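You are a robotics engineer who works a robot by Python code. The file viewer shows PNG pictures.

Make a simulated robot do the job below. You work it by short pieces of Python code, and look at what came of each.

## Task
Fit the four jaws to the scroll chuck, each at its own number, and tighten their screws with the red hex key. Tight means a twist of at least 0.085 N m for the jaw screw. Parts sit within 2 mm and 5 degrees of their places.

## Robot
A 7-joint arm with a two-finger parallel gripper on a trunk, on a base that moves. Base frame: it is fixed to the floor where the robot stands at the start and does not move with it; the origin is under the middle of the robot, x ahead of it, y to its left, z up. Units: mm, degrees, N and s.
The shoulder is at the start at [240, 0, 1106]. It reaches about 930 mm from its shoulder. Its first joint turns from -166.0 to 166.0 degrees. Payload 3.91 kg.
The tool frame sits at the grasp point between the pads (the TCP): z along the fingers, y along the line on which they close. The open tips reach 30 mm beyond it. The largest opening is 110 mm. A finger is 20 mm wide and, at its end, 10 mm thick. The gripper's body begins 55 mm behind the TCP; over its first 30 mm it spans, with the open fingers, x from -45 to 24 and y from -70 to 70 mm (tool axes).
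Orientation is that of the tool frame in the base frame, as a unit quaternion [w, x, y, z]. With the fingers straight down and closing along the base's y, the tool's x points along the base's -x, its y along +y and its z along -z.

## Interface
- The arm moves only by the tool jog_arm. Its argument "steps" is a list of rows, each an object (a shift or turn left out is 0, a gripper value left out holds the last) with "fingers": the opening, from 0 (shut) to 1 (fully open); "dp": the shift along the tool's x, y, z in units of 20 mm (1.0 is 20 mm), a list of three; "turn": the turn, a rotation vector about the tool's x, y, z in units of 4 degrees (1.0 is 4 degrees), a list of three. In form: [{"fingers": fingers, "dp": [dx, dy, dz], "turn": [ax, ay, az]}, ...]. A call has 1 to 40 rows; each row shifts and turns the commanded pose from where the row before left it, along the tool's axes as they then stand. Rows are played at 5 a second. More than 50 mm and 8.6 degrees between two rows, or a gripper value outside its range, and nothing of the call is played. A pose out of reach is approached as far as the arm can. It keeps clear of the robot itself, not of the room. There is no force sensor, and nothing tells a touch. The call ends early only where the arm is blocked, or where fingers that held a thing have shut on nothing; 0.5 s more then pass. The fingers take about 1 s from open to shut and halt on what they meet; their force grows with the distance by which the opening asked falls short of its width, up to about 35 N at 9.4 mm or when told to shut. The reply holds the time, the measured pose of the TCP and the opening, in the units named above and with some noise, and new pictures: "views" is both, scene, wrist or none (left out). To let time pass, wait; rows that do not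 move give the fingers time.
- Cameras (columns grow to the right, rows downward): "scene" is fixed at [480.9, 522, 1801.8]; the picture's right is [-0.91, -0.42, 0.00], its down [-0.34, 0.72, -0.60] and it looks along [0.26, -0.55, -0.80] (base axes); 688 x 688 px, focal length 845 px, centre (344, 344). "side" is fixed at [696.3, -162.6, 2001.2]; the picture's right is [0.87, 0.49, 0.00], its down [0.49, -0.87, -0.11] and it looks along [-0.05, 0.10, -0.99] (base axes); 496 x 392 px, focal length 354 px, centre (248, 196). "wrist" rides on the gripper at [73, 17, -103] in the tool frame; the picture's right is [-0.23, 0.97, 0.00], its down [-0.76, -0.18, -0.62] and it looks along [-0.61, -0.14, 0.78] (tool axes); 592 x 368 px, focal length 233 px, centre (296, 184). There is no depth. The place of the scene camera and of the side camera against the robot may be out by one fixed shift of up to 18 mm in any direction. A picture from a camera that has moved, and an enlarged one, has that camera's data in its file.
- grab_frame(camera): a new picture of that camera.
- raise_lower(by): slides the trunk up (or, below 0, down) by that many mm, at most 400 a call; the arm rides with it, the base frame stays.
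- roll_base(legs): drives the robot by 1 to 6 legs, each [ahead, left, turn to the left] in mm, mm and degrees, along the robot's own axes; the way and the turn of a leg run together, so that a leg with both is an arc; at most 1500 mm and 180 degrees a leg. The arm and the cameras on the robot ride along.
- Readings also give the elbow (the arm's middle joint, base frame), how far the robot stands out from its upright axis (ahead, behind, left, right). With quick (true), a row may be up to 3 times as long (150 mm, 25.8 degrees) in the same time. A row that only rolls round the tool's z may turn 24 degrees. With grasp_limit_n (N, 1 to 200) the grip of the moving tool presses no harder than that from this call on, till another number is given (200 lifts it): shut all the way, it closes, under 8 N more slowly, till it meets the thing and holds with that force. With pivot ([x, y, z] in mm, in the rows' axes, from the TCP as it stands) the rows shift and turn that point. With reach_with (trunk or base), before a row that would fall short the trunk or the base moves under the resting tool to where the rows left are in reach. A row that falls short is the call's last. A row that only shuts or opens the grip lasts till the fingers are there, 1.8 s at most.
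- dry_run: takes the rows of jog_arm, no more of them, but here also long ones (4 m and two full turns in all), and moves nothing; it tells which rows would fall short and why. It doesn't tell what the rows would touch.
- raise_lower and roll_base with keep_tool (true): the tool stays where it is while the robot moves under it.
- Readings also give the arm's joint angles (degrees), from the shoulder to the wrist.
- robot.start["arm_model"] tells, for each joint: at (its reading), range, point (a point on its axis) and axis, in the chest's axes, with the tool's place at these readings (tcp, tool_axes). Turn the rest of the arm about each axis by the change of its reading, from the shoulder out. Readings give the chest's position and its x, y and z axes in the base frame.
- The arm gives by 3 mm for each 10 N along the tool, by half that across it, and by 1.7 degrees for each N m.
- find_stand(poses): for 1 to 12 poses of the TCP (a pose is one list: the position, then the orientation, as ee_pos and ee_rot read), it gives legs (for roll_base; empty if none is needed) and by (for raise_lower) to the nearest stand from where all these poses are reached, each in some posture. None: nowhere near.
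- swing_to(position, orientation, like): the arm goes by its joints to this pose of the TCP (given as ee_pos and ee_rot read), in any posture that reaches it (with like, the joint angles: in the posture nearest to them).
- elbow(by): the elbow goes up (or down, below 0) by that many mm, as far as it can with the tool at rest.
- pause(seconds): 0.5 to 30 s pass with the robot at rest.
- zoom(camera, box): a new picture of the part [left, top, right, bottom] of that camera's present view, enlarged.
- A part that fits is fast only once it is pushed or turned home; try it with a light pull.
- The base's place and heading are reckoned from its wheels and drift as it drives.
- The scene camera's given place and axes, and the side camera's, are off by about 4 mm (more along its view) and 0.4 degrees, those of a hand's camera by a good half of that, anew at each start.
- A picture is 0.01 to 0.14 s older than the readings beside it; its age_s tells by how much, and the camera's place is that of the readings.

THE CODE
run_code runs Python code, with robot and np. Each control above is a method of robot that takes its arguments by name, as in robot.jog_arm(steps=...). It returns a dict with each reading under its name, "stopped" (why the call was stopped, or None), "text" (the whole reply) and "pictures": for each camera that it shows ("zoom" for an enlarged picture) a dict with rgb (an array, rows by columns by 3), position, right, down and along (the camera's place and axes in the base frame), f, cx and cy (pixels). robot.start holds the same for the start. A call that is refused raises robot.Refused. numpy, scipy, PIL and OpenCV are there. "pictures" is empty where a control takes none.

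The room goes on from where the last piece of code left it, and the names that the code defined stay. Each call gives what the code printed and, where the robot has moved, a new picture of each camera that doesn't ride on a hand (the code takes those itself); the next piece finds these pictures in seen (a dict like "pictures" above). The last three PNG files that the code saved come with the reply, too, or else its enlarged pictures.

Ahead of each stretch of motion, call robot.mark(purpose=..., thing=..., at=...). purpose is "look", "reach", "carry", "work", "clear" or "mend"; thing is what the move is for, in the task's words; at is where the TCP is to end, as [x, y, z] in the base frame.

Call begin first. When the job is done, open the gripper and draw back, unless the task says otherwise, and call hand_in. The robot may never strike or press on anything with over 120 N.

Request:
begin()

```text
The code runs in /workdir/runs/start0.
time: 0.0
ee_pos: [497.5, 329.2, 1104.8]
ee_rot: [0.0, 0.0, 1.0, 0.0]
opening: 110.0
joint angles: [-108.5, 99.8, 64.9, 111.4, -109.2, -109.0, -8.4]
elbow: [161.0, 343.4, 1182.7]
trunk travel left (down, up): [-621.0, 62.0]
robot x, y, heading: [-0.8, -3.4, -0.1]
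stands out: [542.0, 340.0, 416.0, 340.0]
chest position: [140.2, 0.1, 1106.0]
chest axes: [[1.0, 0.0, 0.0], [0.0, 1.0, 0.0], [0.0, 0.0, 1.0]]
at 0 s; pictures: scene, side
```

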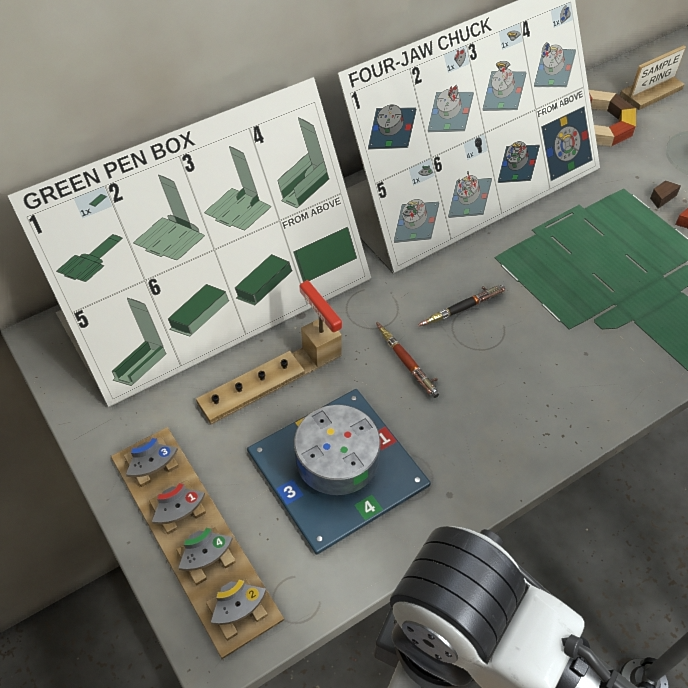

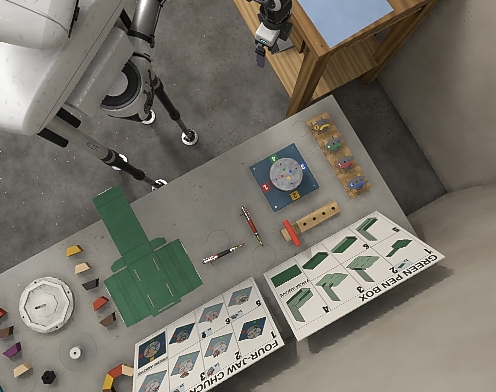

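```python
print(robot.start.keys())
print(robot.start['arm_model'])
print(robot.start['text'])
from PIL import Image
def sv(p,name):
    Image.fromarray(p['rgb']).save(name)
r=robot.zoom(camera='scene',box=[335,0,610,275]); p=r['pictures']['zoom']; print(p['rgb'].shape, {k:v for k,v in p.items() if k!='rgb'}); sv(p,'a.png')
r=robot.zoom(camera='scene',box=[240,380,440,580]); sv(r['pictures']['zoom'],'b.png')
r=robot.zoom(camera='scene',box=[80,420,320,660]); sv(r['pictures']['zoom'],'c.png')
print(r['text'])
```

```text
dict_keys(['stopped', 'text', 'time', 'ee_pos', 'ee_rot', 'opening', 'joint angles', 'elbow', 'trunk travel left (down, up)', 'robot x, y, heading', 'stands out', 'chest position', 'chest axes', 'pictures', 'arm_model'])
{'at': [-108.46, 99.79, 64.93, 111.37, -109.18, -109.05, -8.37], 'range': [[-164.0, 164.0], [-66.0, 124.0], [-147.0, 147.0], [2.0, 147.0], [-164.0, 164.0], [-115.0, 115.0], [-172.0, 172.0]], 'point': [[100.0, 0.0, 100.0], [100.0, 0.0, 0.0], [66.3, 100.9, 18.4], [18.8, 344.2, 76.0], [127.6, 361.9, 124.6], [356.5, 328.4, 204.6], [356.5, 328.4, 134.6]], 'axis': [[0.0, 0.0, -1.0], [0.9485, 0.3167, 0.0], [-0.312, 0.9347, 0.1701], [0.3531, 0.2803, -0.8926], [0.9351, -0.1371, 0.3269], [-0.1451, -0.9894, -0.0001], [0.0005, 0.0, -1.0]], 'slides': [False, False, False, False, False, False, False], 'tcp': [356.6, 328.4, -0.4], 'tool_axes': [[-1.0, -0.0005, -0.0005], [-0.0005, 1.0, 0.0], [0.0005, 0.0, -1.0]]}
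time: 0.0
ee_pos: [497.5, 329.2, 1104.8]
ee_rot: [0.0, 0.0, 1.0, 0.0]
opening: 110.0
joint angles: [-108.5, 99.8, 64.9, 111.4, -109.2, -109.0, -8.4]
elbow: [161.0, 343.4, 1182.7]
trunk travel left (down, up): [-621.0, 62.0]
robot x, y, heading: [-0.8, -3.4, -0.1]
stands out: [542.0, 340.0, 416.0, 340.0]
chest position: [140.2, 0.1, 1106.0]
chest axes: [[1.0, 0.0, 0.0], [0.0, 1.0, 0.0], [0.0, 0.0, 1.0]]
(688, 688, 3) {'position': array([ 480.9,  522. , 1801.8]), 'right': array([-0.9062, -0.4228,  0.    ]), 'down': array([-0.3372,  0.7228, -0.6032]), 'along': array([ 0.255 , -0.5466, -0.7976]), 'f': 2113.7, 'cx': 22.5, 'cy': 860.6, 'age_s': 0.052}
2.87 times; it has an f, cx and cy of its own
at 0 s; pictures: a.png, b.png, c.png
```

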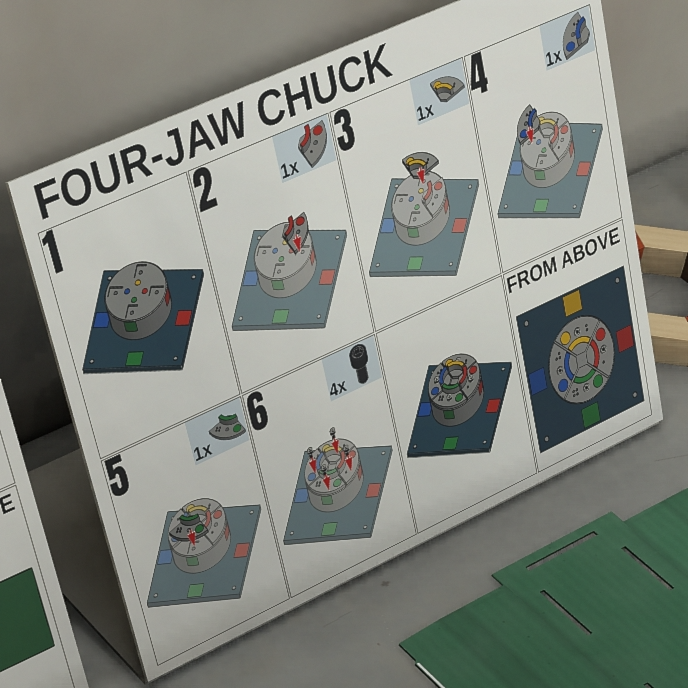

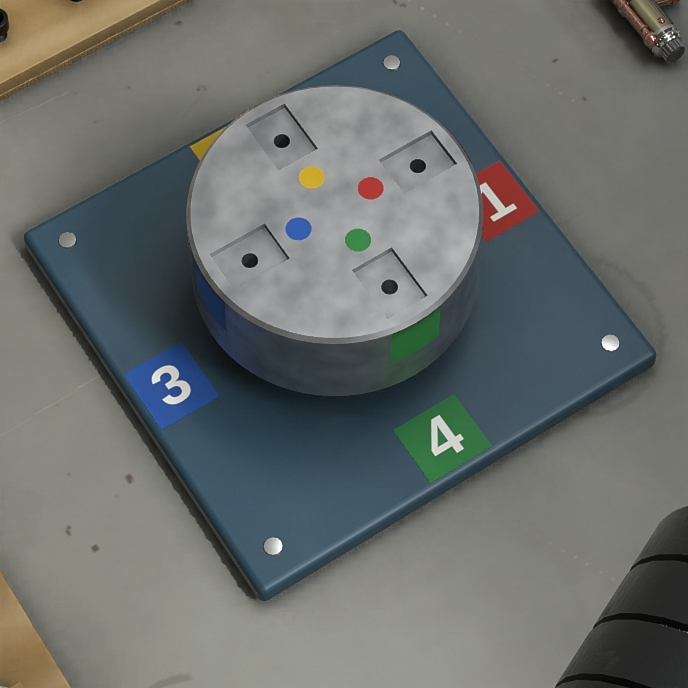

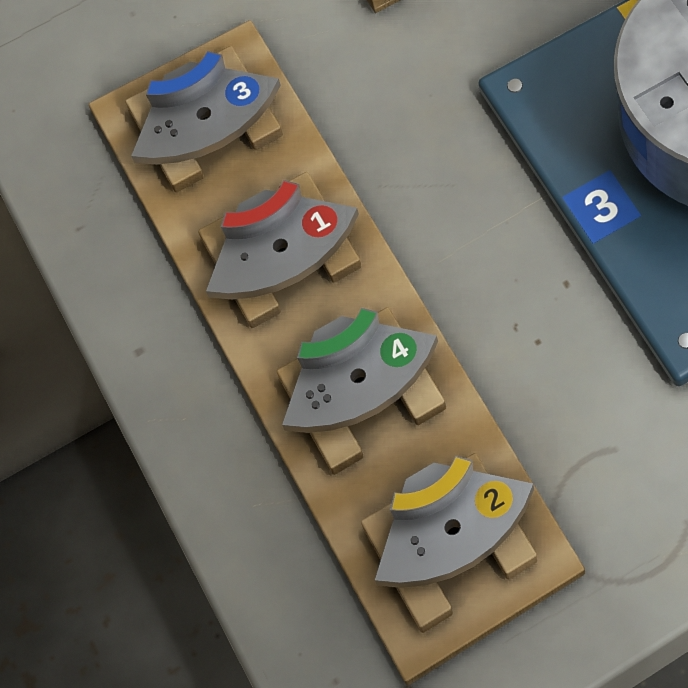

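```python
def Z(cam,box,name=None):
    r=robot.zoom(camera=cam,box=list(box)); p=r['pictures']['zoom']
    if name: sv(p,name)
    return p
Z('scene',[490,90,605,205],'a.png')
Z('scene',[185,270,355,440],'b.png')
Z('scene',[425,25,540,140],'c.png')
```

```text
at 0 s; pictures: a.png, b.png, c.png
```

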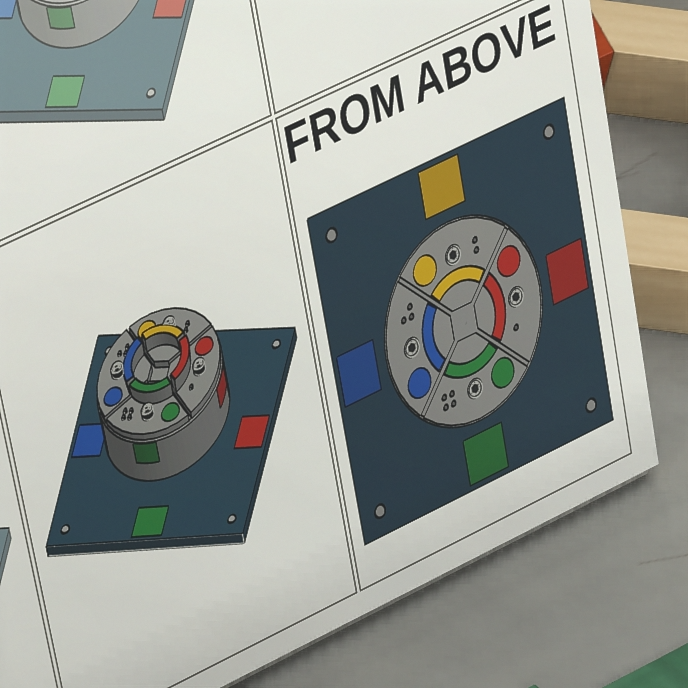

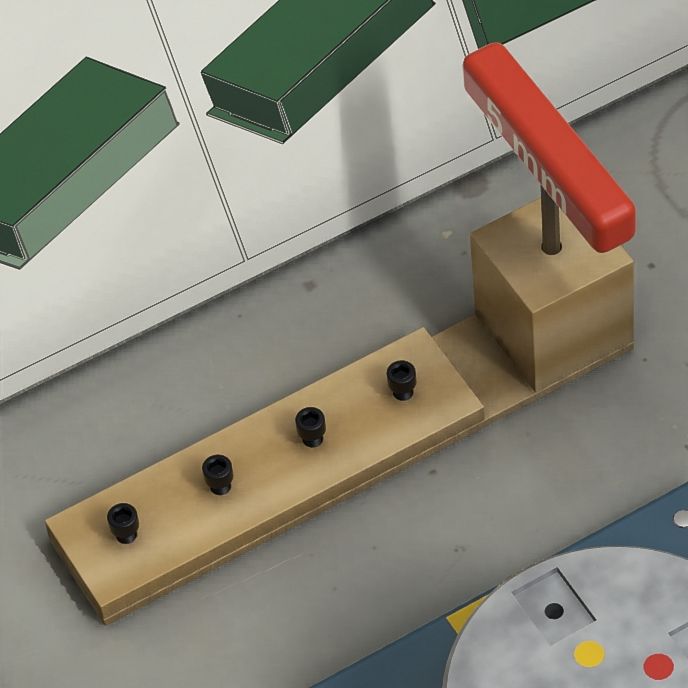

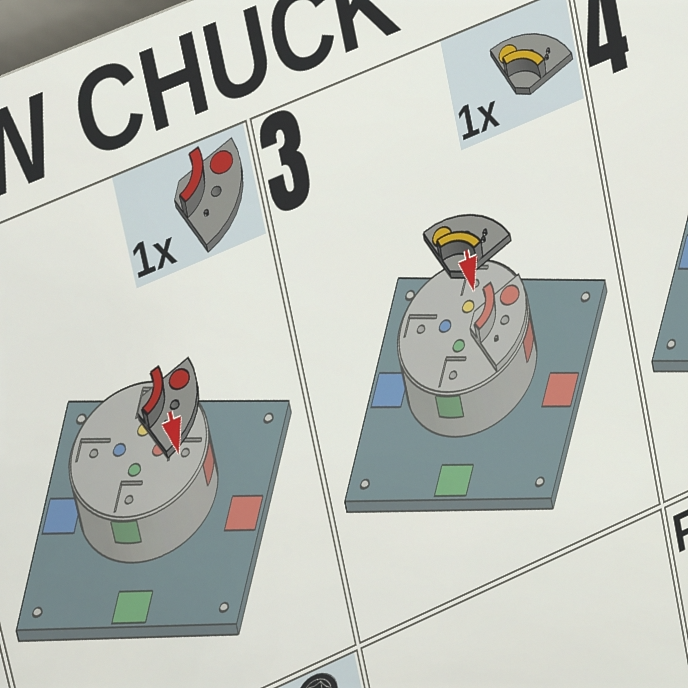

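```python
Z('side',[240,100,400,260],'a.png')
Z('side',[295,105,380,205],'b.png')
r=robot.grab_frame(camera='wrist'); print(r['pictures'].keys()); sv(r['pictures']['wrist'],'c.png')
```

```text
dict_keys(['wrist'])
at 0 s; pictures: a.png, b.png, c.png
```

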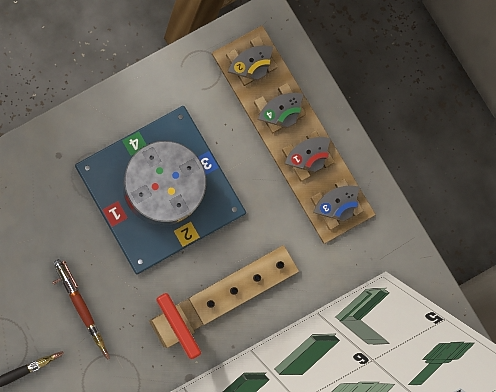

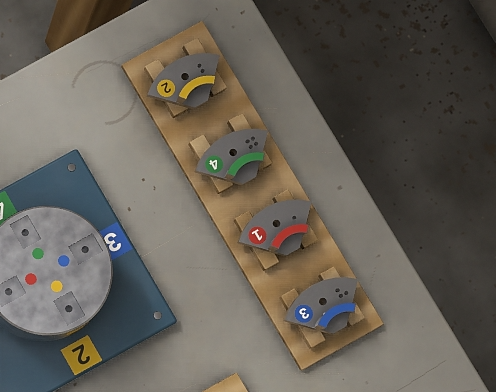

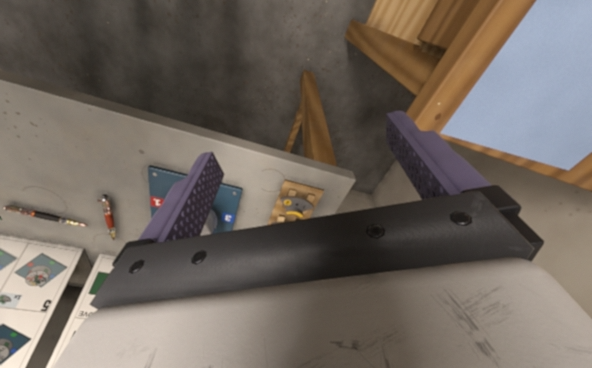

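```python
import cv2, pickle
from scipy.spatial.transform import Rotation as Rot
P={}
P['s_chuck']=Z('scene',[280,390,395,505],'a.png')
P['d_chuck']=Z('side',[246,141,328,207],'b.png')
P['w0']=Z('wrist',[130,140,340,270],'c.png')
for k in P: print(k,P[k]['rgb'].shape,{a:v for a,v in P[k].items() if a!='rgb'})
```

```text
s_chuck (688, 688, 3) {'position': array([ 480.9,  522. , 1801.8]), 'right': array([-0.9062, -0.4228,  0.    ]), 'down': array([-0.3372,  0.7228, -0.6032]), 'along': array([ 0.255 , -0.5466, -0.7976]), 'f': 5054.4, 'cx': 382.9, 'cy': -275.2, 'age_s': 0.052}
d_chuck (392, 496, 3) {'position': array([ 696.3, -162.6, 2001.2]), 'right': array([0.8722, 0.4891, 0.    ]), 'down': array([ 0.4862, -0.867 , -0.1092]), 'along': array([-0.0534,  0.0953, -0.994 ]), 'f': 2102.3, 'cx': 16.4, 'cy': 326.7, 'age_s': 0.034}
w0 (368, 592, 3) {'position': array([ 425.7,  345.8, 1208.8]), 'right': array([ 2.257e-01,  9.742e-01, -6.000e-04]), 'down': array([ 0.7625, -0.1762,  0.6225]), 'along': array([ 0.6063, -0.1411, -0.7826]), 'f': 656.6, 'cx': 468.0, 'cy': 124.8, 'age_s': 0.03}
at 0 s; pictures: a.png, b.png, c.png
```

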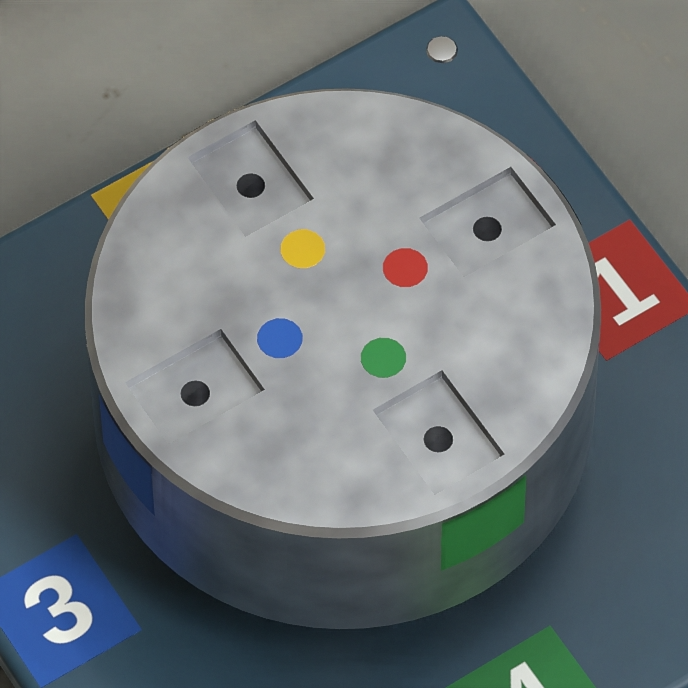

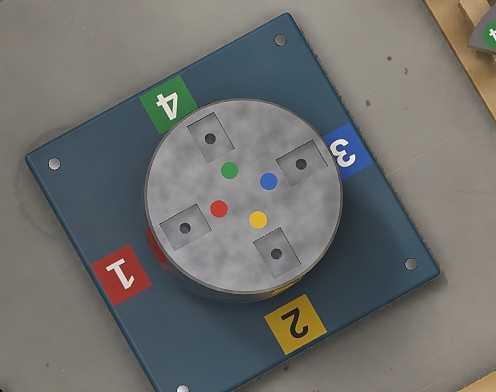

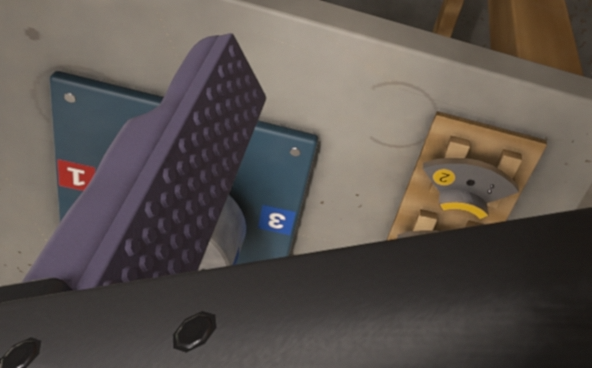

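```python
P['s_j31']=Z('scene',[110,425,225,540],'a.png')
P['s_j42']=Z('scene',[165,522,285,642],'b.png')
P['s_key']=Z('scene',[265,272,380,387],'c.png')
```

```text
at 0 s; pictures: a.png, b.png, c.png
```

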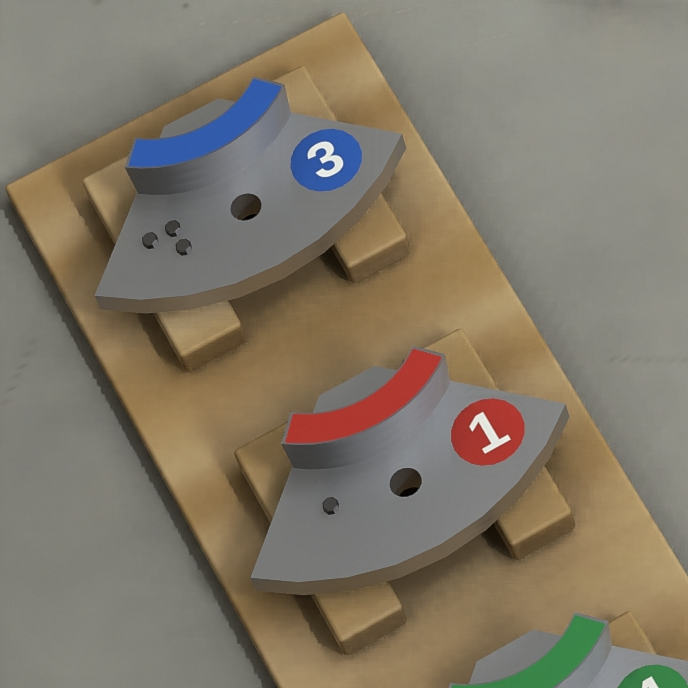

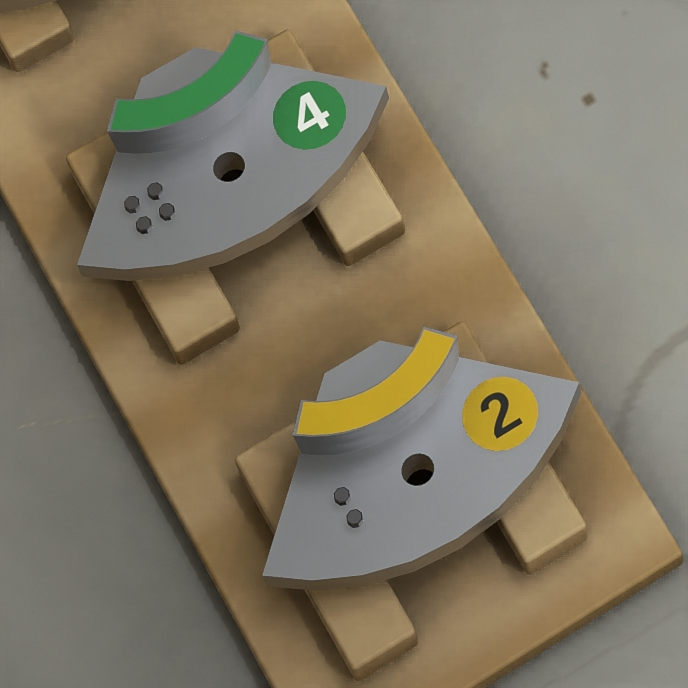

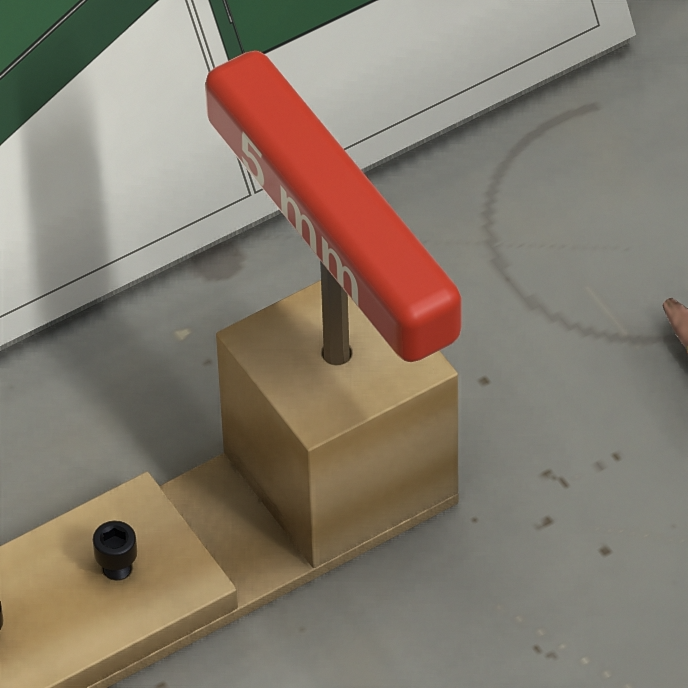

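```python
P['d_j24']=Z('side',[290,105,372,170],'a.png')
P['d_j13']=Z('side',[310,142,392,207],'b.png')
P['d_key']=Z('side',[268,190,350,255],'c.png')
P['s_scr']=Z('scene',[192,330,307,445])
P['s_plate']=Z('scene',[240,380,440,580])
P['d_plate']=Z('side',[235,135,335,215])
pickle.dump(P,open('P0.pkl','wb'))
```

```text
at 0 s; pictures: a.png, b.png, c.png
```

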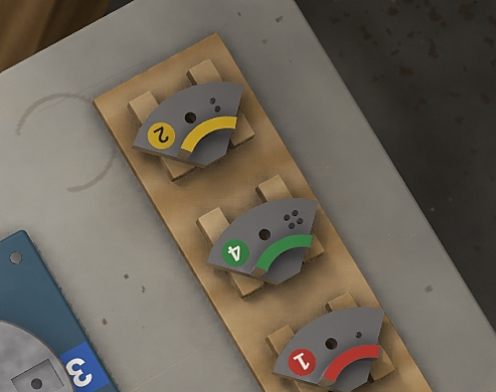

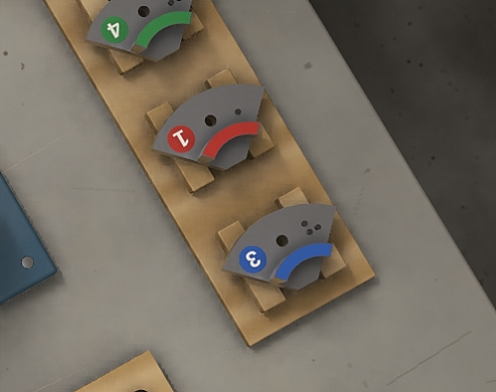

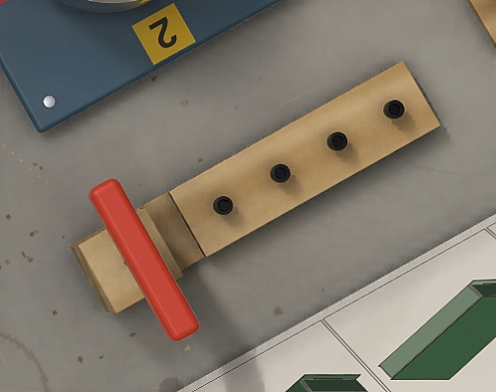

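```python
np.set_printoptions(precision=2,suppress=True,linewidth=160)
def camR(p):
    M=np.array([p['right'],p['down'],p['along']],float).T
    u,_,vt=np.linalg.svd(M); return u@vt
def ray(p,uv):
    d=camR(p)@np.array([(uv[0]-p['cx'])/p['f'],(uv[1]-p['cy'])/p['f'],1.0])
    return np.array(p['position'],float),d/np.linalg.norm(d)
def proj(p,X):
    q=(np.asarray(X,float)-p['position'])@camR(p)
    return np.stack([p['cx']+p['f']*q[...,0]/q[...,2],p['cy']+p['f']*q[...,1]/q[...,2]],-1)
def tri(obs):
    A=np.zeros((3,3));b=np.zeros(3);rs=[ray(p,uv) for p,uv in obs]
    for o,d in rs:
        M=np.eye(3)-np.outer(d,d);A+=M;b+=M@o
    X=np.linalg.solve(A,b)
    return X,[float(np.linalg.norm(np.cross(X-o,d))) for o,d in rs]
def onz(p,uv,z):
    o,d=ray(p,uv); return o+d*(z-o[2])/d[2]
def blob(p,uv,rad,tol=None):
    im=cv2.GaussianBlur(p['rgb'].astype(np.float32),(0,0),0.7)
    x,y=int(uv[0]),int(uv[1])
    c=np.median(im[y-2:y+3,x-2:x+3].reshape(-1,3),0)
    yy,xx=np.mgrid[:im.shape[0],:im.shape[1]]
    rr=np.hypot(xx-x,yy-y)
    d=np.linalg.norm(im-c,axis=2)
    if tol is None: tol=0.5*np.median(d[(rr<rad)&(rr>rad-3)])
    m=((d<tol)&(rr<rad)).astype(np.uint8)
    n,l=cv2.connectedComponents(m); m=(l==l[y,x])
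    from scipy.ndimage import binary_fill_holes
    m=binary_fill_holes(m)
    return np.array([xx[m].mean()+.5,yy[m].mean()+.5]),int(m.sum())
F={}
def add(n,k,uv,rad=None):
    if rad: uv,a=blob(P[k],uv,rad)
    F.setdefault(n,{})[k]=np.array(uv,float)
for n,a,b in [('dY',(303,248),(258,219)),('dR',(405,267),(219,208)),('dB',(280,338),(268,181)),('dG',(383,357),(229,170))]:
    add(n,'s_chuck',a,30);add(n,'d_chuck',b,14)
for n,a,b in [('h2',(250,185),(276,254)),('h1',(487,228),(185,228)),('h3',(195,393),(301,164)),('h4',(438,439),(210,138))]:
    add(n,'s_chuck',a,20);add(n,'d_chuck',b,9)
for n,a,b in [('p12',(392,62.5),(184,391)),('p23',(67.5,240),(410.5,264.5)),('p34',(273,546),(280.5,40)),('p41',(610.5,342.5),(54.5,163.5))]:
    add(n,'s_plate',a);add(n,'d_chuck',b)
F['p12'].pop('d_chuck'); add('p12','d_key',(49.3,102))
for n,k,a,k2,b in [('j3h','s_j31',(246,207),'d_j13',(282,241)),('j1h','s_j31',(405.5,482),'d_j13',(210.3,120.7)),('j4h','s_j42',(229,167),'d_j24',(264,234.5)),('j2h','s_j42',(417.7,469.5),'d_j24',(190.3,118)),
  ('j3n','s_j31',(326,160),'d_j13',(252.5,260)),('j1n','s_j31',(487.5,431.5),'d_j13',(181,139)),('j4n','s_j42',(309.5,115),'d_j24',(235.5,252.3)),('j2n','s_j42',(500.3,413.3),'d_j24',(161,136)),
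  ('j2a','s_j42',(579,382),'d_j24',(133,145)),('j2b','s_j42',(263,575),'d_j24',(243.5,84)),
  ('j2r1','s_j42',(458,337),'d_j24',(182,148)),('j2r2','s_j42',(293,435),'d_j24',(238,117)),
  ('sc0','s_key',(115,538),'d_key',(224,205.5))]:
    add(n,k,a);add(n,k2,b)
add('p34','w0',(295,151));add('p41','w0',(69.5,97.5));add('j2h','w0',(471,183));add('j2n','w0',(444,177))
for n in F:
    X,e=tri([(P[k],v) for k,v in F[n].items() if k!='w0'])
    print(n,X,np.round(e,2), (proj(P['w0'],X),F[n]['w0'],onz(P['w0'],F[n]['w0'],X[2])) if 'w0' in F[n] else '')
sv(P['s_scr'],'a.png')
```

```text
dY [719.81  49.6  927.6 ] [0.69 0.69] 
dR [699.38  44.73 927.33] [0.7 0.7] 
dB [715.    70.04 927.36] [0.58 0.58] 
dG [694.57  65.27 927.16] [0.64 0.64] 
h2 [736.54  39.1  924.82] [0.64 0.64] 
h1 [688.91  27.87 924.37] [0.75 0.75] 
h3 [725.47  86.89 924.49] [0.58 0.58] 
h4 [677.74  75.69 924.06] [0.61 0.61] 
p12 [730.22 -41.13 869.31] [0.99 0.99] 
p23 [805.23  80.11 869.44] [0.43 0.43] 
p34 [684.3  155.51 868.06] [0.29 0.29] (array([283.14, 151.93]), array([295., 151.]), array([685.34, 163.76, 868.06]))
p41 [609.03  34.3  868.2 ] [0.68 0.68] (array([60.24, 97.8 ]), array([69.5, 97.5]), array([610.16,  40.24, 868.2 ]))
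j3h [916.85 154.24 879.87] [0.44 0.44] 
j1h [853.84 193.46 879.3 ] [0.26 0.26] 
j4h [795.03 229.21 878.4 ] [0.13 0.13] 
j2h [730.26 267.11 877.54] [0.09 0.09] (array([456.91, 182.36]), array([471., 183.]), array([733.05, 276.49, 877.54]))
j3n [907.95 137.62 879.6 ] [0.43 0.43] 
j1n [844.78 176.98 879.36] [0.27 0.27] 
j4n [786.01 212.84 878.81] [0.33 0.33] 
j2n [721.13 250.51 877.52] [0.1 0.1] (array([430.33, 176.88]), array([444., 177.]), array([723.36, 259.65, 877.52]))
j2a [710.19 238.56 877.79] [0.19 0.19] 
j2b [746.64 297.74 878.31] [0.07 0.07] 
j2r1 [733.04 244.87 891.23] [0.81 0.81] 
j2r2 [751.8  275.01 890.74] [0.16 0.16] 
sc0 [835.33 -45.62 883.88] [1.07 1.07]
at 0 s; pictures: a.png
```

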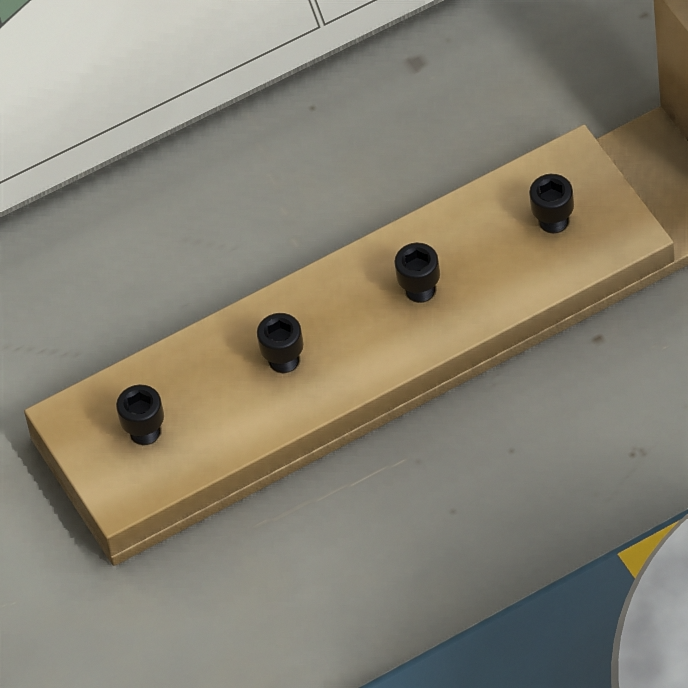

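```python
def Rz(a): 
    a=np.radians(a); return np.array([[np.cos(a),-np.sin(a),0],[np.sin(a),np.cos(a),0],[0,0,1]])
def ortho(p,c,yaw,half,s=8,grid=10):
    n=int(2*half*s); g=(np.arange(n)+.5)/s-half
    X,Y=np.meshgrid(g,-g); W=np.stack([X,Y,0*X],-1)@Rz(yaw).T+np.array(c)
    uv=(proj(p,W)-.5).astype(np.float32)
    im=cv2.remap(p['rgb'],uv[...,0],uv[...,1],cv2.INTER_CUBIC).copy()
    if grid:
        o=im.copy()
        for t in np.arange(-(half//grid)*grid,half,grid):
            k=int(round((t+half)*s)); col=(255,255,0) if t==0 else (0,255,255)
            cv2.line(o,(k,0),(k,n),col,1);cv2.line(o,(0,k),(n,k),col,1)
        im=cv2.addWeighted(im,.7,o,.3,0)
    return im
h=onz(P['s_j42'],(417.7,469.5),877.6)
pts={'a':(579,382),'b':(263,575),'i1':(380,341),'i2':(325,373),'n':(500.3,413.3),'p1':(342,495),'p2':(354.5,517)}
a=onz(P['s_j42'],pts['a'],877.6);b=onz(P['s_j42'],pts['b'],877.6);yaw=np.degrees(np.arctan2(*(a-b)[1::-1]))-90;print(yaw%360)
for k,v in pts.items(): print(k,(onz(P['s_j42'],v,877.6)-h)@Rz(yaw))
for z in (889.6,890.6,891.6,892.6):
    print(z,[((onz(P['s_j42'],v,z)-h)@Rz(yaw))[:2] for v in [(458,337),(293,435),(424,327),(301,401)]])
Image.fromarray(np.hstack([ortho(P['s_j42'],h,yaw,45),ortho(P['s_j42'],h+[0,0,14],yaw,45)])).save('a.png')
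Image.fromarray(np.hstack([ortho(P['s_chuck'],[707.2,57.4,927.4],-31.9,55,6),ortho(P['d_chuck'],[707.2,57.4,927.4],-31.9,55,6)])).save('b.png')
P['d_grip0']=Z('side',[228,5,310,70]); P['w00']=robot.grab_frame(camera='wrist')['pictures']['wrist']
print(P['w00']['position'],P['w00']['along'],P['w00']['f'])
Image.fromarray(cv2.resize(P['d_grip0']['rgb'],None,fx=2,fy=2,interpolation=cv2.INTER_CUBIC)).save('c.png')
```

```text
148.07388858906535
a [ 1.91 34.95  0.  ]
b [  1.91 -34.74   0.  ]
i1 [-26.73   6.2    0.  ]
i2 [-26.9   -5.97   0.  ]
n [-1.02 18.92  0.  ]
p1 [ -3.58 -14.69   0.  ]
p2 [  1.55 -14.71   0.  ]
889.6 [array([-14.31,  18.14]), array([-14.53, -17.95]), array([-19.7 ,  13.56]), array([-19.64, -13.51])]
890.6 [array([-13.91,  18.03]), array([-14.13, -18.02]), array([-19.3 ,  13.45]), array([-19.24, -13.58])]
891.6 [array([-13.52,  17.91]), array([-13.74, -18.1 ]), array([-18.89,  13.35]), array([-18.84, -13.66])]
892.6 [array([-13.12,  17.8 ]), array([-13.34, -18.17]), array([-18.49,  13.24]), array([-18.44, -13.74])]
[ 425.7  345.8 1208.8] [ 0.61 -0.14 -0.78] 232.9
at 0 s; pictures: a.png, b.png, c.png
```

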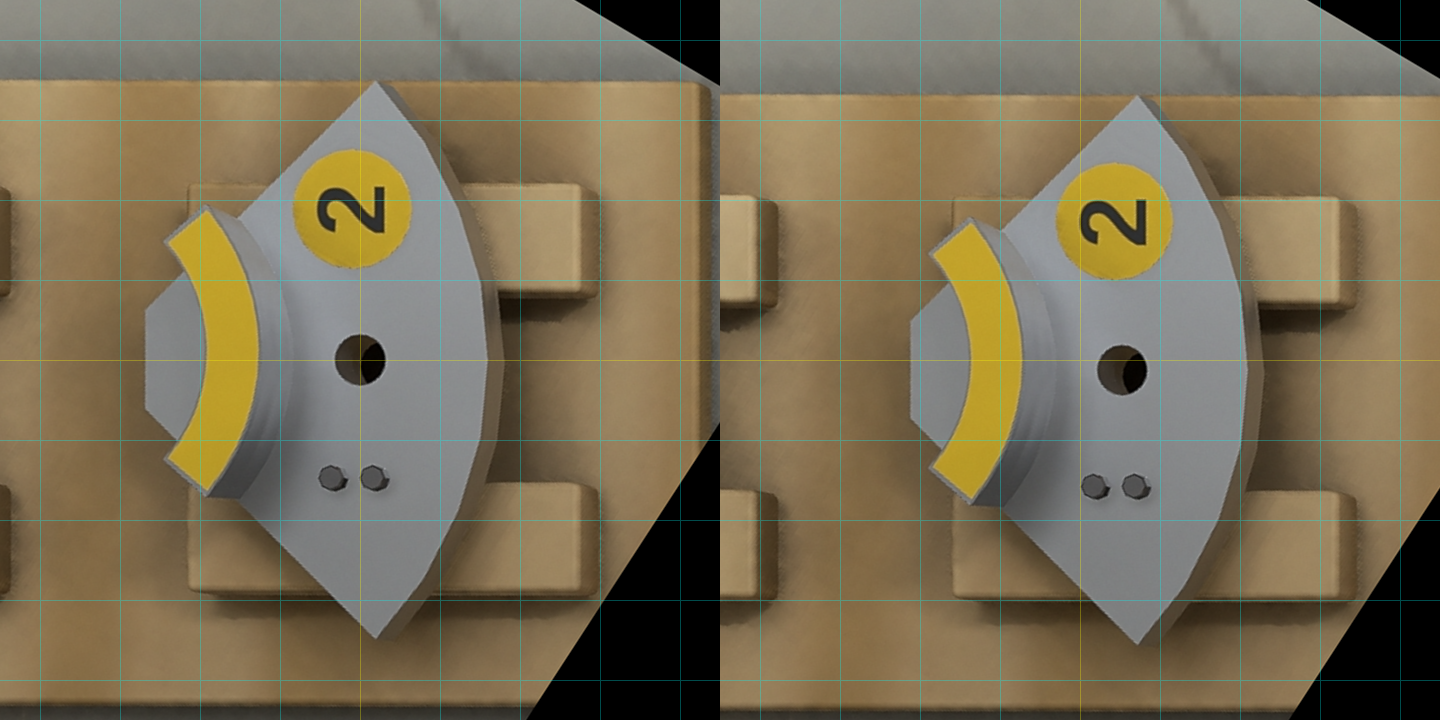

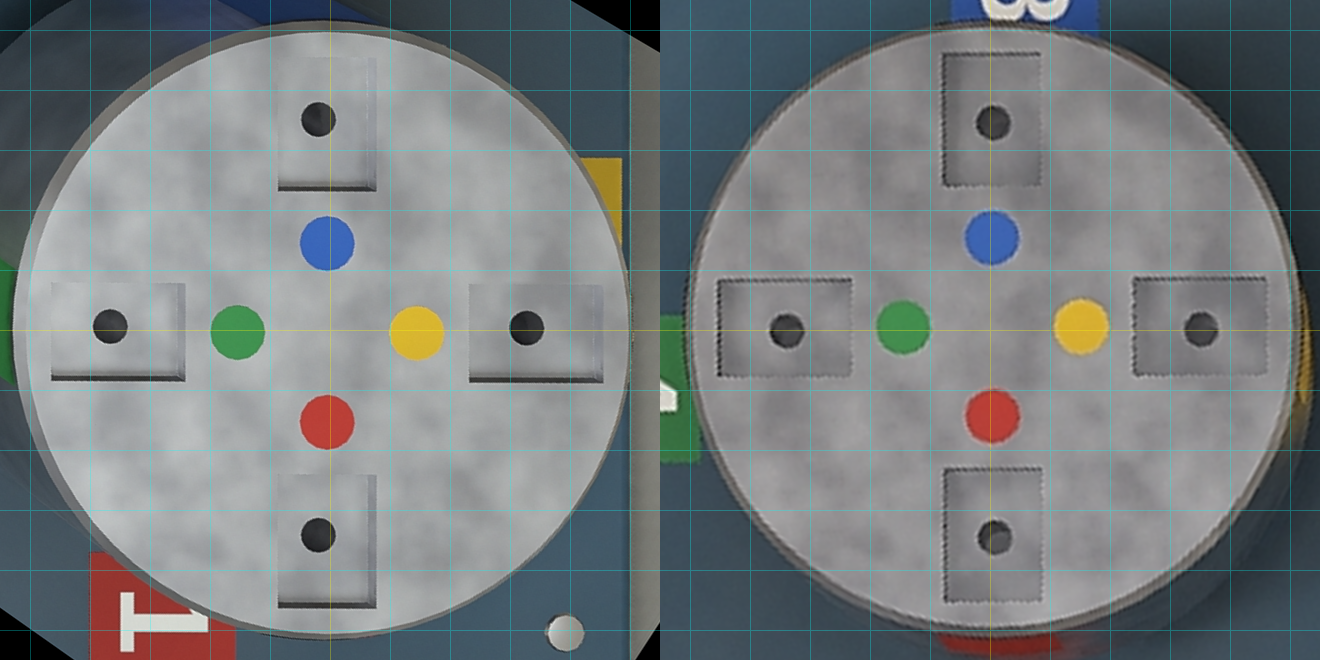

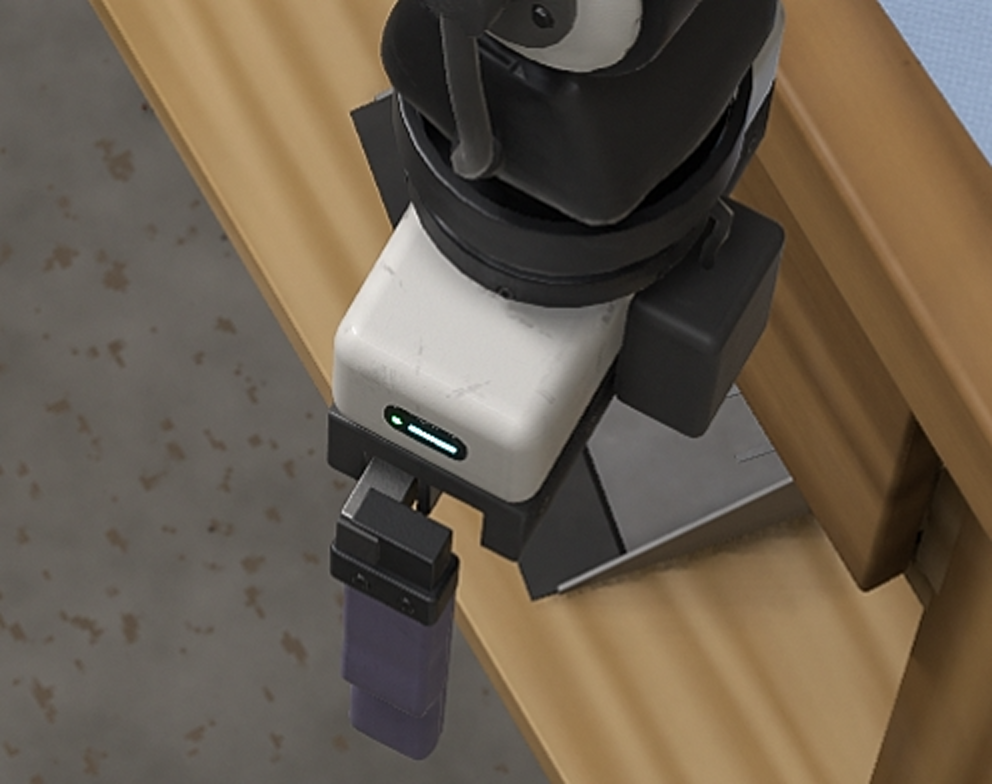

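```python
S0=robot.start['pictures']['scene'];D0=robot.start['pictures']['side']
for n,a,b in [('penboard BL',(108,405),(377,211)),('penboard BR',(372,279),(264,274)),('penboard TL',(8,195),(443,256)),('penboard TR',(316,78),(298,340))]:
    print(n,*tri([(S0,a),(D0,b)]))
for n,a,b in [('key far top',(237,62),(185,335)),('key near top',(428,305),(104,185)),('block far-left',(217,333),(180,274)),('block near-right',(457,374),(78,246))]:
    print(n,*tri([(P['s_key'],a),(P['d_key'],b)]))
for n,a,b in [('s0',(551.5,191),(224,205.5)),('s1',(417,260.5),(281,173.5)),('s2',(279.5,331),(338,141.5)),('s3',(139,403.5),(394.5,109.5)),('blk',(24,412),(442,125)),('blk2',(106,543),(404,61))]:
    print(n,*tri([(P['s_scr'],a),(P['d_key'],b)]))
AM=robot.start['arm_model']
def fk(q,chest=(140.2,0.1,1106.0)):
    T=np.eye(4);pts=[]
    for i in range(7):
        p=np.array(AM['point'][i]);a=np.array(AM['axis'][i]);a=a/np.linalg.norm(a)
        pts.append(T[:3,:3]@p+T[:3,3]+chest)
        R=Rot.from_rotvec(a*np.radians(q[i]-AM['at'][i])).as_matrix()
        M=np.eye(4);M[:3,:3]=R;M[:3,3]=p-R@p;T=T@M
    return T[:3,:3]@np.array(AM['tcp'])+T[:3,3]+chest, T[:3,:3]@np.array(AM['tool_axes']).T, np.array(pts)
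def Rdown(yawx):
    a=np.radians(yawx);x=np.array([np.cos(a),np.sin(a),0]);z=np.array([0,0,-1.]);return np.array([x,np.cross(z,x),z]).T
from scipy.optimize import least_squares
lo,hi=np.array(AM['range']).T
def ik(p,R,q0,q3=None,chest=(140.2,0.1,1106.0)):
    def f(q):
        a,b,_=fk(q,chest);r=list(a-p)+list(300*Rot.from_matrix(b@R.T).as_rotvec())
        r+=list(0.002*(q-np.array(q0)))
        if q3 is not None:r.append(0.3*(q[2]-q3))
        return r
    s=least_squares(f,np.clip(q0,lo+.1,hi-.1),bounds=(lo,hi));return s.x,np.linalg.norm(s.fun[:6])
for p in ([865,193,915],[707,60,965],[925,155,915],[800,-90,1060]):
    q=np.array(AM['at'])
    for q3 in (65,30,0,-30):
        q,e=ik(np.array(p),Rdown(180),q,q3);print(p,q,round(e,2),fk(q)[2][3])
```

```text
penboard BL [1018.21  105.19  869.66] [1.103192405921816, 1.1031924059218972]
penboard BR [ 797.11 -245.81  864.8 ] [3.3077713416293526, 3.307771341629363]
penboard TL [1139.01   26.73 1125.28] [1.926880849764141, 1.9268808497640029]
penboard TR [ 918.66 -322.1  1126.73] [3.0434704748714325, 3.043470474871348]
key far top [ 837.63 -118.21  969.13] [1.1024247246285976, 1.102424724628652]
key near top [769.91 -74.08 969.88] [0.5194685458324281, 0.519468545832656]
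block far-left [829.77 -89.59 910.28] [0.2201186874171927, 0.22011868741707513]
block near-right [ 777.21 -102.67  908.81] [0.9434556775365052, 0.9434556775364794]
s0 [835.36 -45.61 883.9 ] [1.0366852699300397, 1.0366852699301647]
s1 [853.6  -16.27 883.66] [0.9147851601136138, 0.9147851601134352]
s2 [871.86  13.13 883.66] [0.8037652235259475, 0.8037652235258982]
s3 [890.06  42.57 883.5 ] [0.6065397969107782, 0.6065397969105872]
blk [917.31  49.46 872.3 ] [1.0951052039173346, 1.0951052039173748]
blk2 [884.35  70.2  870.54] [0.9315004931765078, 0.9315004931765272]
[865, 193, 915] [ -44.9    77.19   65.     61.8   -66.19 -104.97  -10.87] 0.0 [ 513.78  227.56 1040.76]
[865, 193, 915] [ -37.05   67.2    41.56   61.68  -42.49 -115.     -3.1 ] 0.6 [527.35 187.57 990.92]
[865, 193, 915] [ -36.6    66.98   40.63   61.36  -41.56 -115.     -2.59] 2.19 [528.32 185.48 989.94]
[865, 193, 915] [ -36.1    66.75   39.59   60.99  -40.53 -115.     -2.03] 3.9 [529.4  183.13 988.93]
[707, 60, 965] [ -57.17   74.54   68.39  109.14  -81.41 -115.    -47.09] 0.05 [ 457.77  276.78 1022.62]
[707, 60, 965] [ -57.17   74.48   68.31  109.14  -81.38 -115.    -47.06] 0.53 [ 457.7   276.74 1022.28]
[707, 60, 965] [ -57.17   74.43   68.25  109.14  -81.35 -115.    -47.03] 0.95 [ 457.64  276.69 1021.99]
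[707, 60, 965] [ -57.17   74.37   68.18  109.15  -81.32 -115.    -47.  ] 1.37 [ 457.59  276.65 1021.71]
[925, 155, 915] [-30.36  82.68  65.    39.01 -65.7  -99.49  -4.98] 0.0 [ 566.11  153.92 1074.98]
[925, 155, 915] [ -22.35   74.1    30.     39.01  -30.41 -108.14    3.01] 0.0 [ 574.87  118.65 1036.83]
[925, 155, 915] [ -12.74   71.63    0.     39.01   -0.01 -110.64   12.74] 0.0 [ 584.31   77.92 1026.13]
[925, 155, 915] [  -3.13   74.1   -30.     39.     30.39 -108.13   22.46] 0.0 [ 593.32   37.1  1036.86]
[800, -90, 1060] [ -29.09   89.4    65.     82.23  -85.74 -114.66  -52.07] 0.0 [ 570.45  147.24 1117.19]
[800, -90, 1060] [ -28.96   88.97   64.47   82.3   -85.22 -115.    -52.04] 0.66 [ 570.8   146.63 1114.78]
[800, -90, 1060] [ -28.97   88.86   64.35   82.36  -85.12 -115.    -52.04] 1.23 [ 570.77  146.72 1114.17]
[800, -90, 1060] [ -28.97   88.76   64.23   82.42  -85.01 -115.    -52.04] 1.8 [ 570.75  146.8  1113.57]
at 0 s; pictures: none, as the robot has not moved
```

```python
def segd(a,b,c,d):
    s=np.linspace(0,1,60)[:,None];A=a+(b-a)*s;u=(d-c)/np.linalg.norm(d-c)
    return np.linalg.norm(np.cross(A-c,u),axis=1).min()
C=np.array(S0['position'])
for cz in (1106,1166):
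  for p in ([707,62,965],[865,193,915]):
    p=np.array(p,float)
    for q0,q3s in (([-50,90,80,100,-90,-100,-40],(80,100,120,135)),([40,90,-80,100,90,-100,40],(-80,-100,-120,-135))):
        q=np.array(q0,float)
        for q3 in q3s:
            q,e=ik(p,Rdown(180),q,q3,chest=(140.2,.1,cz));pt=fk(q,(140.2,.1,cz))[2];print(cz,p,q,round(e,2),pt[3],round(segd(pt[3],pt[5],p-[0,0,30],C)),round(segd(pt[1],pt[3],p-[0,0,30],C)))
Z('side',[0,0,280,220],'a.png')
```

```text
1106 [707.  62. 965.] [-61.59  89.33  80.   109.08 -92.66 -99.67 -47.65] 0.0 [ 442.04  300.26 1107.96] 46 237
1106 [707.  62. 965.] [ -61.59  116.73  100.    109.08 -113.06  -72.93  -41.59] 0.0 [ 425.03  268.79 1262.47] 71 190
1106 [707.  62. 965.] [ -59.58  124.    106.38  109.04 -119.65  -66.22  -38.03] 0.27 [ 423.33  245.09 1299.09] 82 185
1106 [707.  62. 965.] [ -59.53  124.    106.45  108.99 -119.67  -66.2   -38.  ] 0.57 [ 423.54  244.96 1299.06] 82 185
1106 [707.  62. 965.] [ 46.49  89.32 -80.   109.07  92.65 -99.67  62.74] 0.0 [ 513.31 -237.07 1107.95] 120 382
1106 [707.  62. 965.] [  46.49  116.71 -100.    109.07  113.05  -72.94   56.68] 0.0 [ 488.7  -211.16 1262.4 ] 120 401
1106 [707.  62. 965.] [  44.47  124.   -106.4   109.03  119.65  -66.21   53.11] 0.27 [ 480.86 -188.68 1299.11] 120 399
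1106 [707.  62. 965.] [  44.42  124.   -106.47  108.98  119.68  -66.19   53.08] 0.57 [ 481.03 -188.49 1299.07] 119 399
1106 [865. 193. 915.] [-47.54  85.48  80.    61.8  -81.25 -96.62 -13.35] 0.0 [ 508.43  241.76 1083.81] 64 258
1106 [865. 193. 915.] [ -47.54   97.35  100.     61.8  -101.25  -84.76  -13.1 ] 0.0 [ 507.39  240.62 1146.02] 70 241
1106 [865. 193. 915.] [ -43.56  108.02  120.     61.79 -121.13  -74.18   -8.93] 0.0 [ 513.27  217.63 1200.64] 80 231
1106 [865. 193. 915.] [ -38.45  114.24  135.     61.79 -135.96  -68.04   -3.77] 0.0 [ 520.8   191.02 1231.12] 90 233
1106 [865. 193. 915.] [ 13.23  85.48 -80.    61.79  81.24 -96.62  47.65] 0.0 [ 597.99  -48.27 1083.83] 112 361
1106 [865. 193. 915.] [  13.23   97.34 -100.     61.78  101.24  -84.76   47.39] 0.0 [ 596.48  -47.91 1146.01] 113 368
1106 [865. 193. 915.] [   9.25  108.01 -120.     61.78  121.13  -74.18   43.22] 0.0 [ 588.38  -25.63 1200.62] 113 358
1106 [865. 193. 915.] [   4.14  114.24 -135.     61.78  135.96  -68.04   38.06] 0.0 [ 579.6     0.59 1231.09] 113 343
1166 [707.  62. 965.] [ -61.32   76.89   80.    109.98  -80.81 -103.67  -46.41] 0.0 [ 439.65  292.24 1090.39] 48 243
1166 [707.  62. 965.] [ -61.32  104.74   99.99  109.98 -100.81  -75.84  -46.02] 0.0 [ 438.54  290.2  1251.69] 61 183
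1166 [707.  62. 965.] [ -54.19  124.    117.41  109.97 -118.25  -56.66  -38.63] 0.06 [ 445.53  231.14 1353.88] 91 161
1166 [707.  62. 965.] [ -54.12  124.    117.49  109.92 -118.29  -56.63  -38.59] 0.39 [ 445.78  230.95 1353.84] 91 161
1166 [707.  62. 965.] [  46.21   76.9   -80.    109.97   80.8  -103.67   61.5 ] 0.0 [ 508.91 -229.96 1090.42] 120 380
1166 [707.  62. 965.] [ 46.21 104.72 -99.99 109.97 100.8  -75.84  61.11] 0.0 [ 507.31 -228.29 1251.65] 120 405
1166 [707.  62. 965.] [  39.08  124.   -117.42  109.96  118.26  -56.66   53.71] 0.06 [ 498.66 -169.42 1353.89] 120 397
1166 [707.  62. 965.] [  39.02  124.   -117.5   109.91  118.3   -56.63   53.67] 0.39 [ 498.85 -169.17 1353.86] 119 396
1166 [865. 193. 915.] [-47.35  79.47  80.    61.26 -75.96 -93.54 -12.54] 0.0 [ 506.33  237.7  1106.3 ] 67 254
1166 [865. 193. 915.] [-47.35  91.21 100.    61.25 -95.92 -81.84 -13.37] 0.0 [ 509.71  241.35 1167.52] 71 232
1166 [865. 193. 915.] [ -43.4   102.    120.     61.25 -116.24  -70.81  -10.11] 0.0 [ 519.7   222.36 1223.62] 81 219
1166 [865. 193. 915.] [ -38.32  108.39  135.     61.24 -131.78  -64.13   -5.23] 0.0 [ 529.85  197.21 1255.95] 91 220
1166 [865. 193. 915.] [ 13.03  79.47 -80.    61.24  75.95 -93.54  46.84] 0.0 [ 593.97  -46.1  1106.33] 112 363
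1166 [865. 193. 915.] [  13.03   91.21 -100.     61.24   95.92  -81.84   47.67] 0.0 [ 598.81  -47.21 1167.53] 113 368
1166 [865. 193. 915.] [   9.09  101.99 -120.     61.24  116.24  -70.81   44.4 ] 0.0 [ 596.36  -25.89 1223.6 ] 113 358
1166 [865. 193. 915.] [   4.01  108.39 -135.     61.23  131.78  -64.13   39.52] 0.0 [ 590.56    0.58 1255.93] 113 342
at 0 s; pictures: a.png
```

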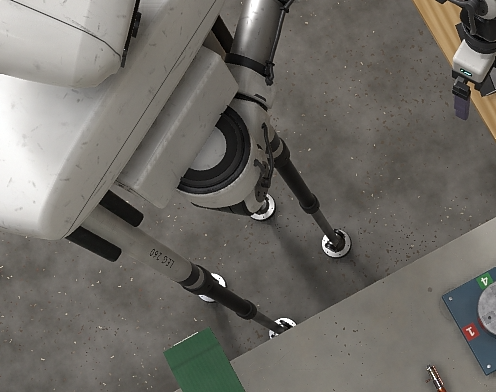

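```python
def quat(R):
    q=Rot.from_matrix(R).as_quat();return [float(q[3]),float(q[0]),float(q[1]),float(q[2])]
def Rq(q): return Rot.from_quat([q[1],q[2],q[3],q[0]]).as_matrix()
p=np.array([865,194,992.]);R=Rdown(58.1)
q,e=ik(p,R,[-45,105,105,62,-105,-80,109],108);print(q,e,fk(q)[2][3])
robot.mark(purpose='reach',thing='jaw 1',at=[865,194,912])
r=robot.swing_to(position=list(p),orientation=quat(R),like=[float(x) for x in q]);print(r['text'])
LAST=r
def G(cam): return robot.grab_frame(camera=cam)['pictures'][cam]
def big(p,name,s=2): Image.fromarray(cv2.resize(p['rgb'],None,fx=s,fy=s,interpolation=cv2.INTER_CUBIC)).save(name)
P['w1']=G('wrist');big(P['w1'],'a.png')
print({k:v for k,v in P['w1'].items() if k!='rgb'}, r['ee_rot'])
```

```text
[ -45.61  108.96  108.     59.33 -115.48  -85.09  112.33] 1.4515985079047802e-05 [ 504.81  222.45 1212.7 ]
time: 2.9
ee_pos: [865.0, 193.2, 993.0]
ee_rot: [-0.001, 0.874, 0.485, 0.0]
opening: 110.0
joint angles: [-46.4, 105.9, 102.1, 59.3, -109.7, -88.1, 111.1]
elbow: [503.9, 227.8, 1194.8]
trunk travel left (down, up): [-621.0, 62.0]
robot x, y, heading: [-0.8, -3.4, -0.1]
stands out: [944.0, 340.0, 340.0, 340.0]
chest position: [140.2, 0.1, 1105.7]
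chest axes: [[1.0, 0.0, 0.0], [0.0, 1.0, 0.0], [0.0, 0.0, 1.0]]
{'position': array([ 919.9,  246.6, 1094.5]), 'right': array([ 0.71, -0.71, -0.  ]), 'down': array([-0.55, -0.55,  0.62]), 'along': array([-0.44, -0.44, -0.78]), 'f': 232.9, 'cx': 296.0, 'cy': 184.0, 'age_s': 0.038} [-0.001, 0.874, 0.485, 0.0]
at 3 s; pictures: scene, side, a.png
```

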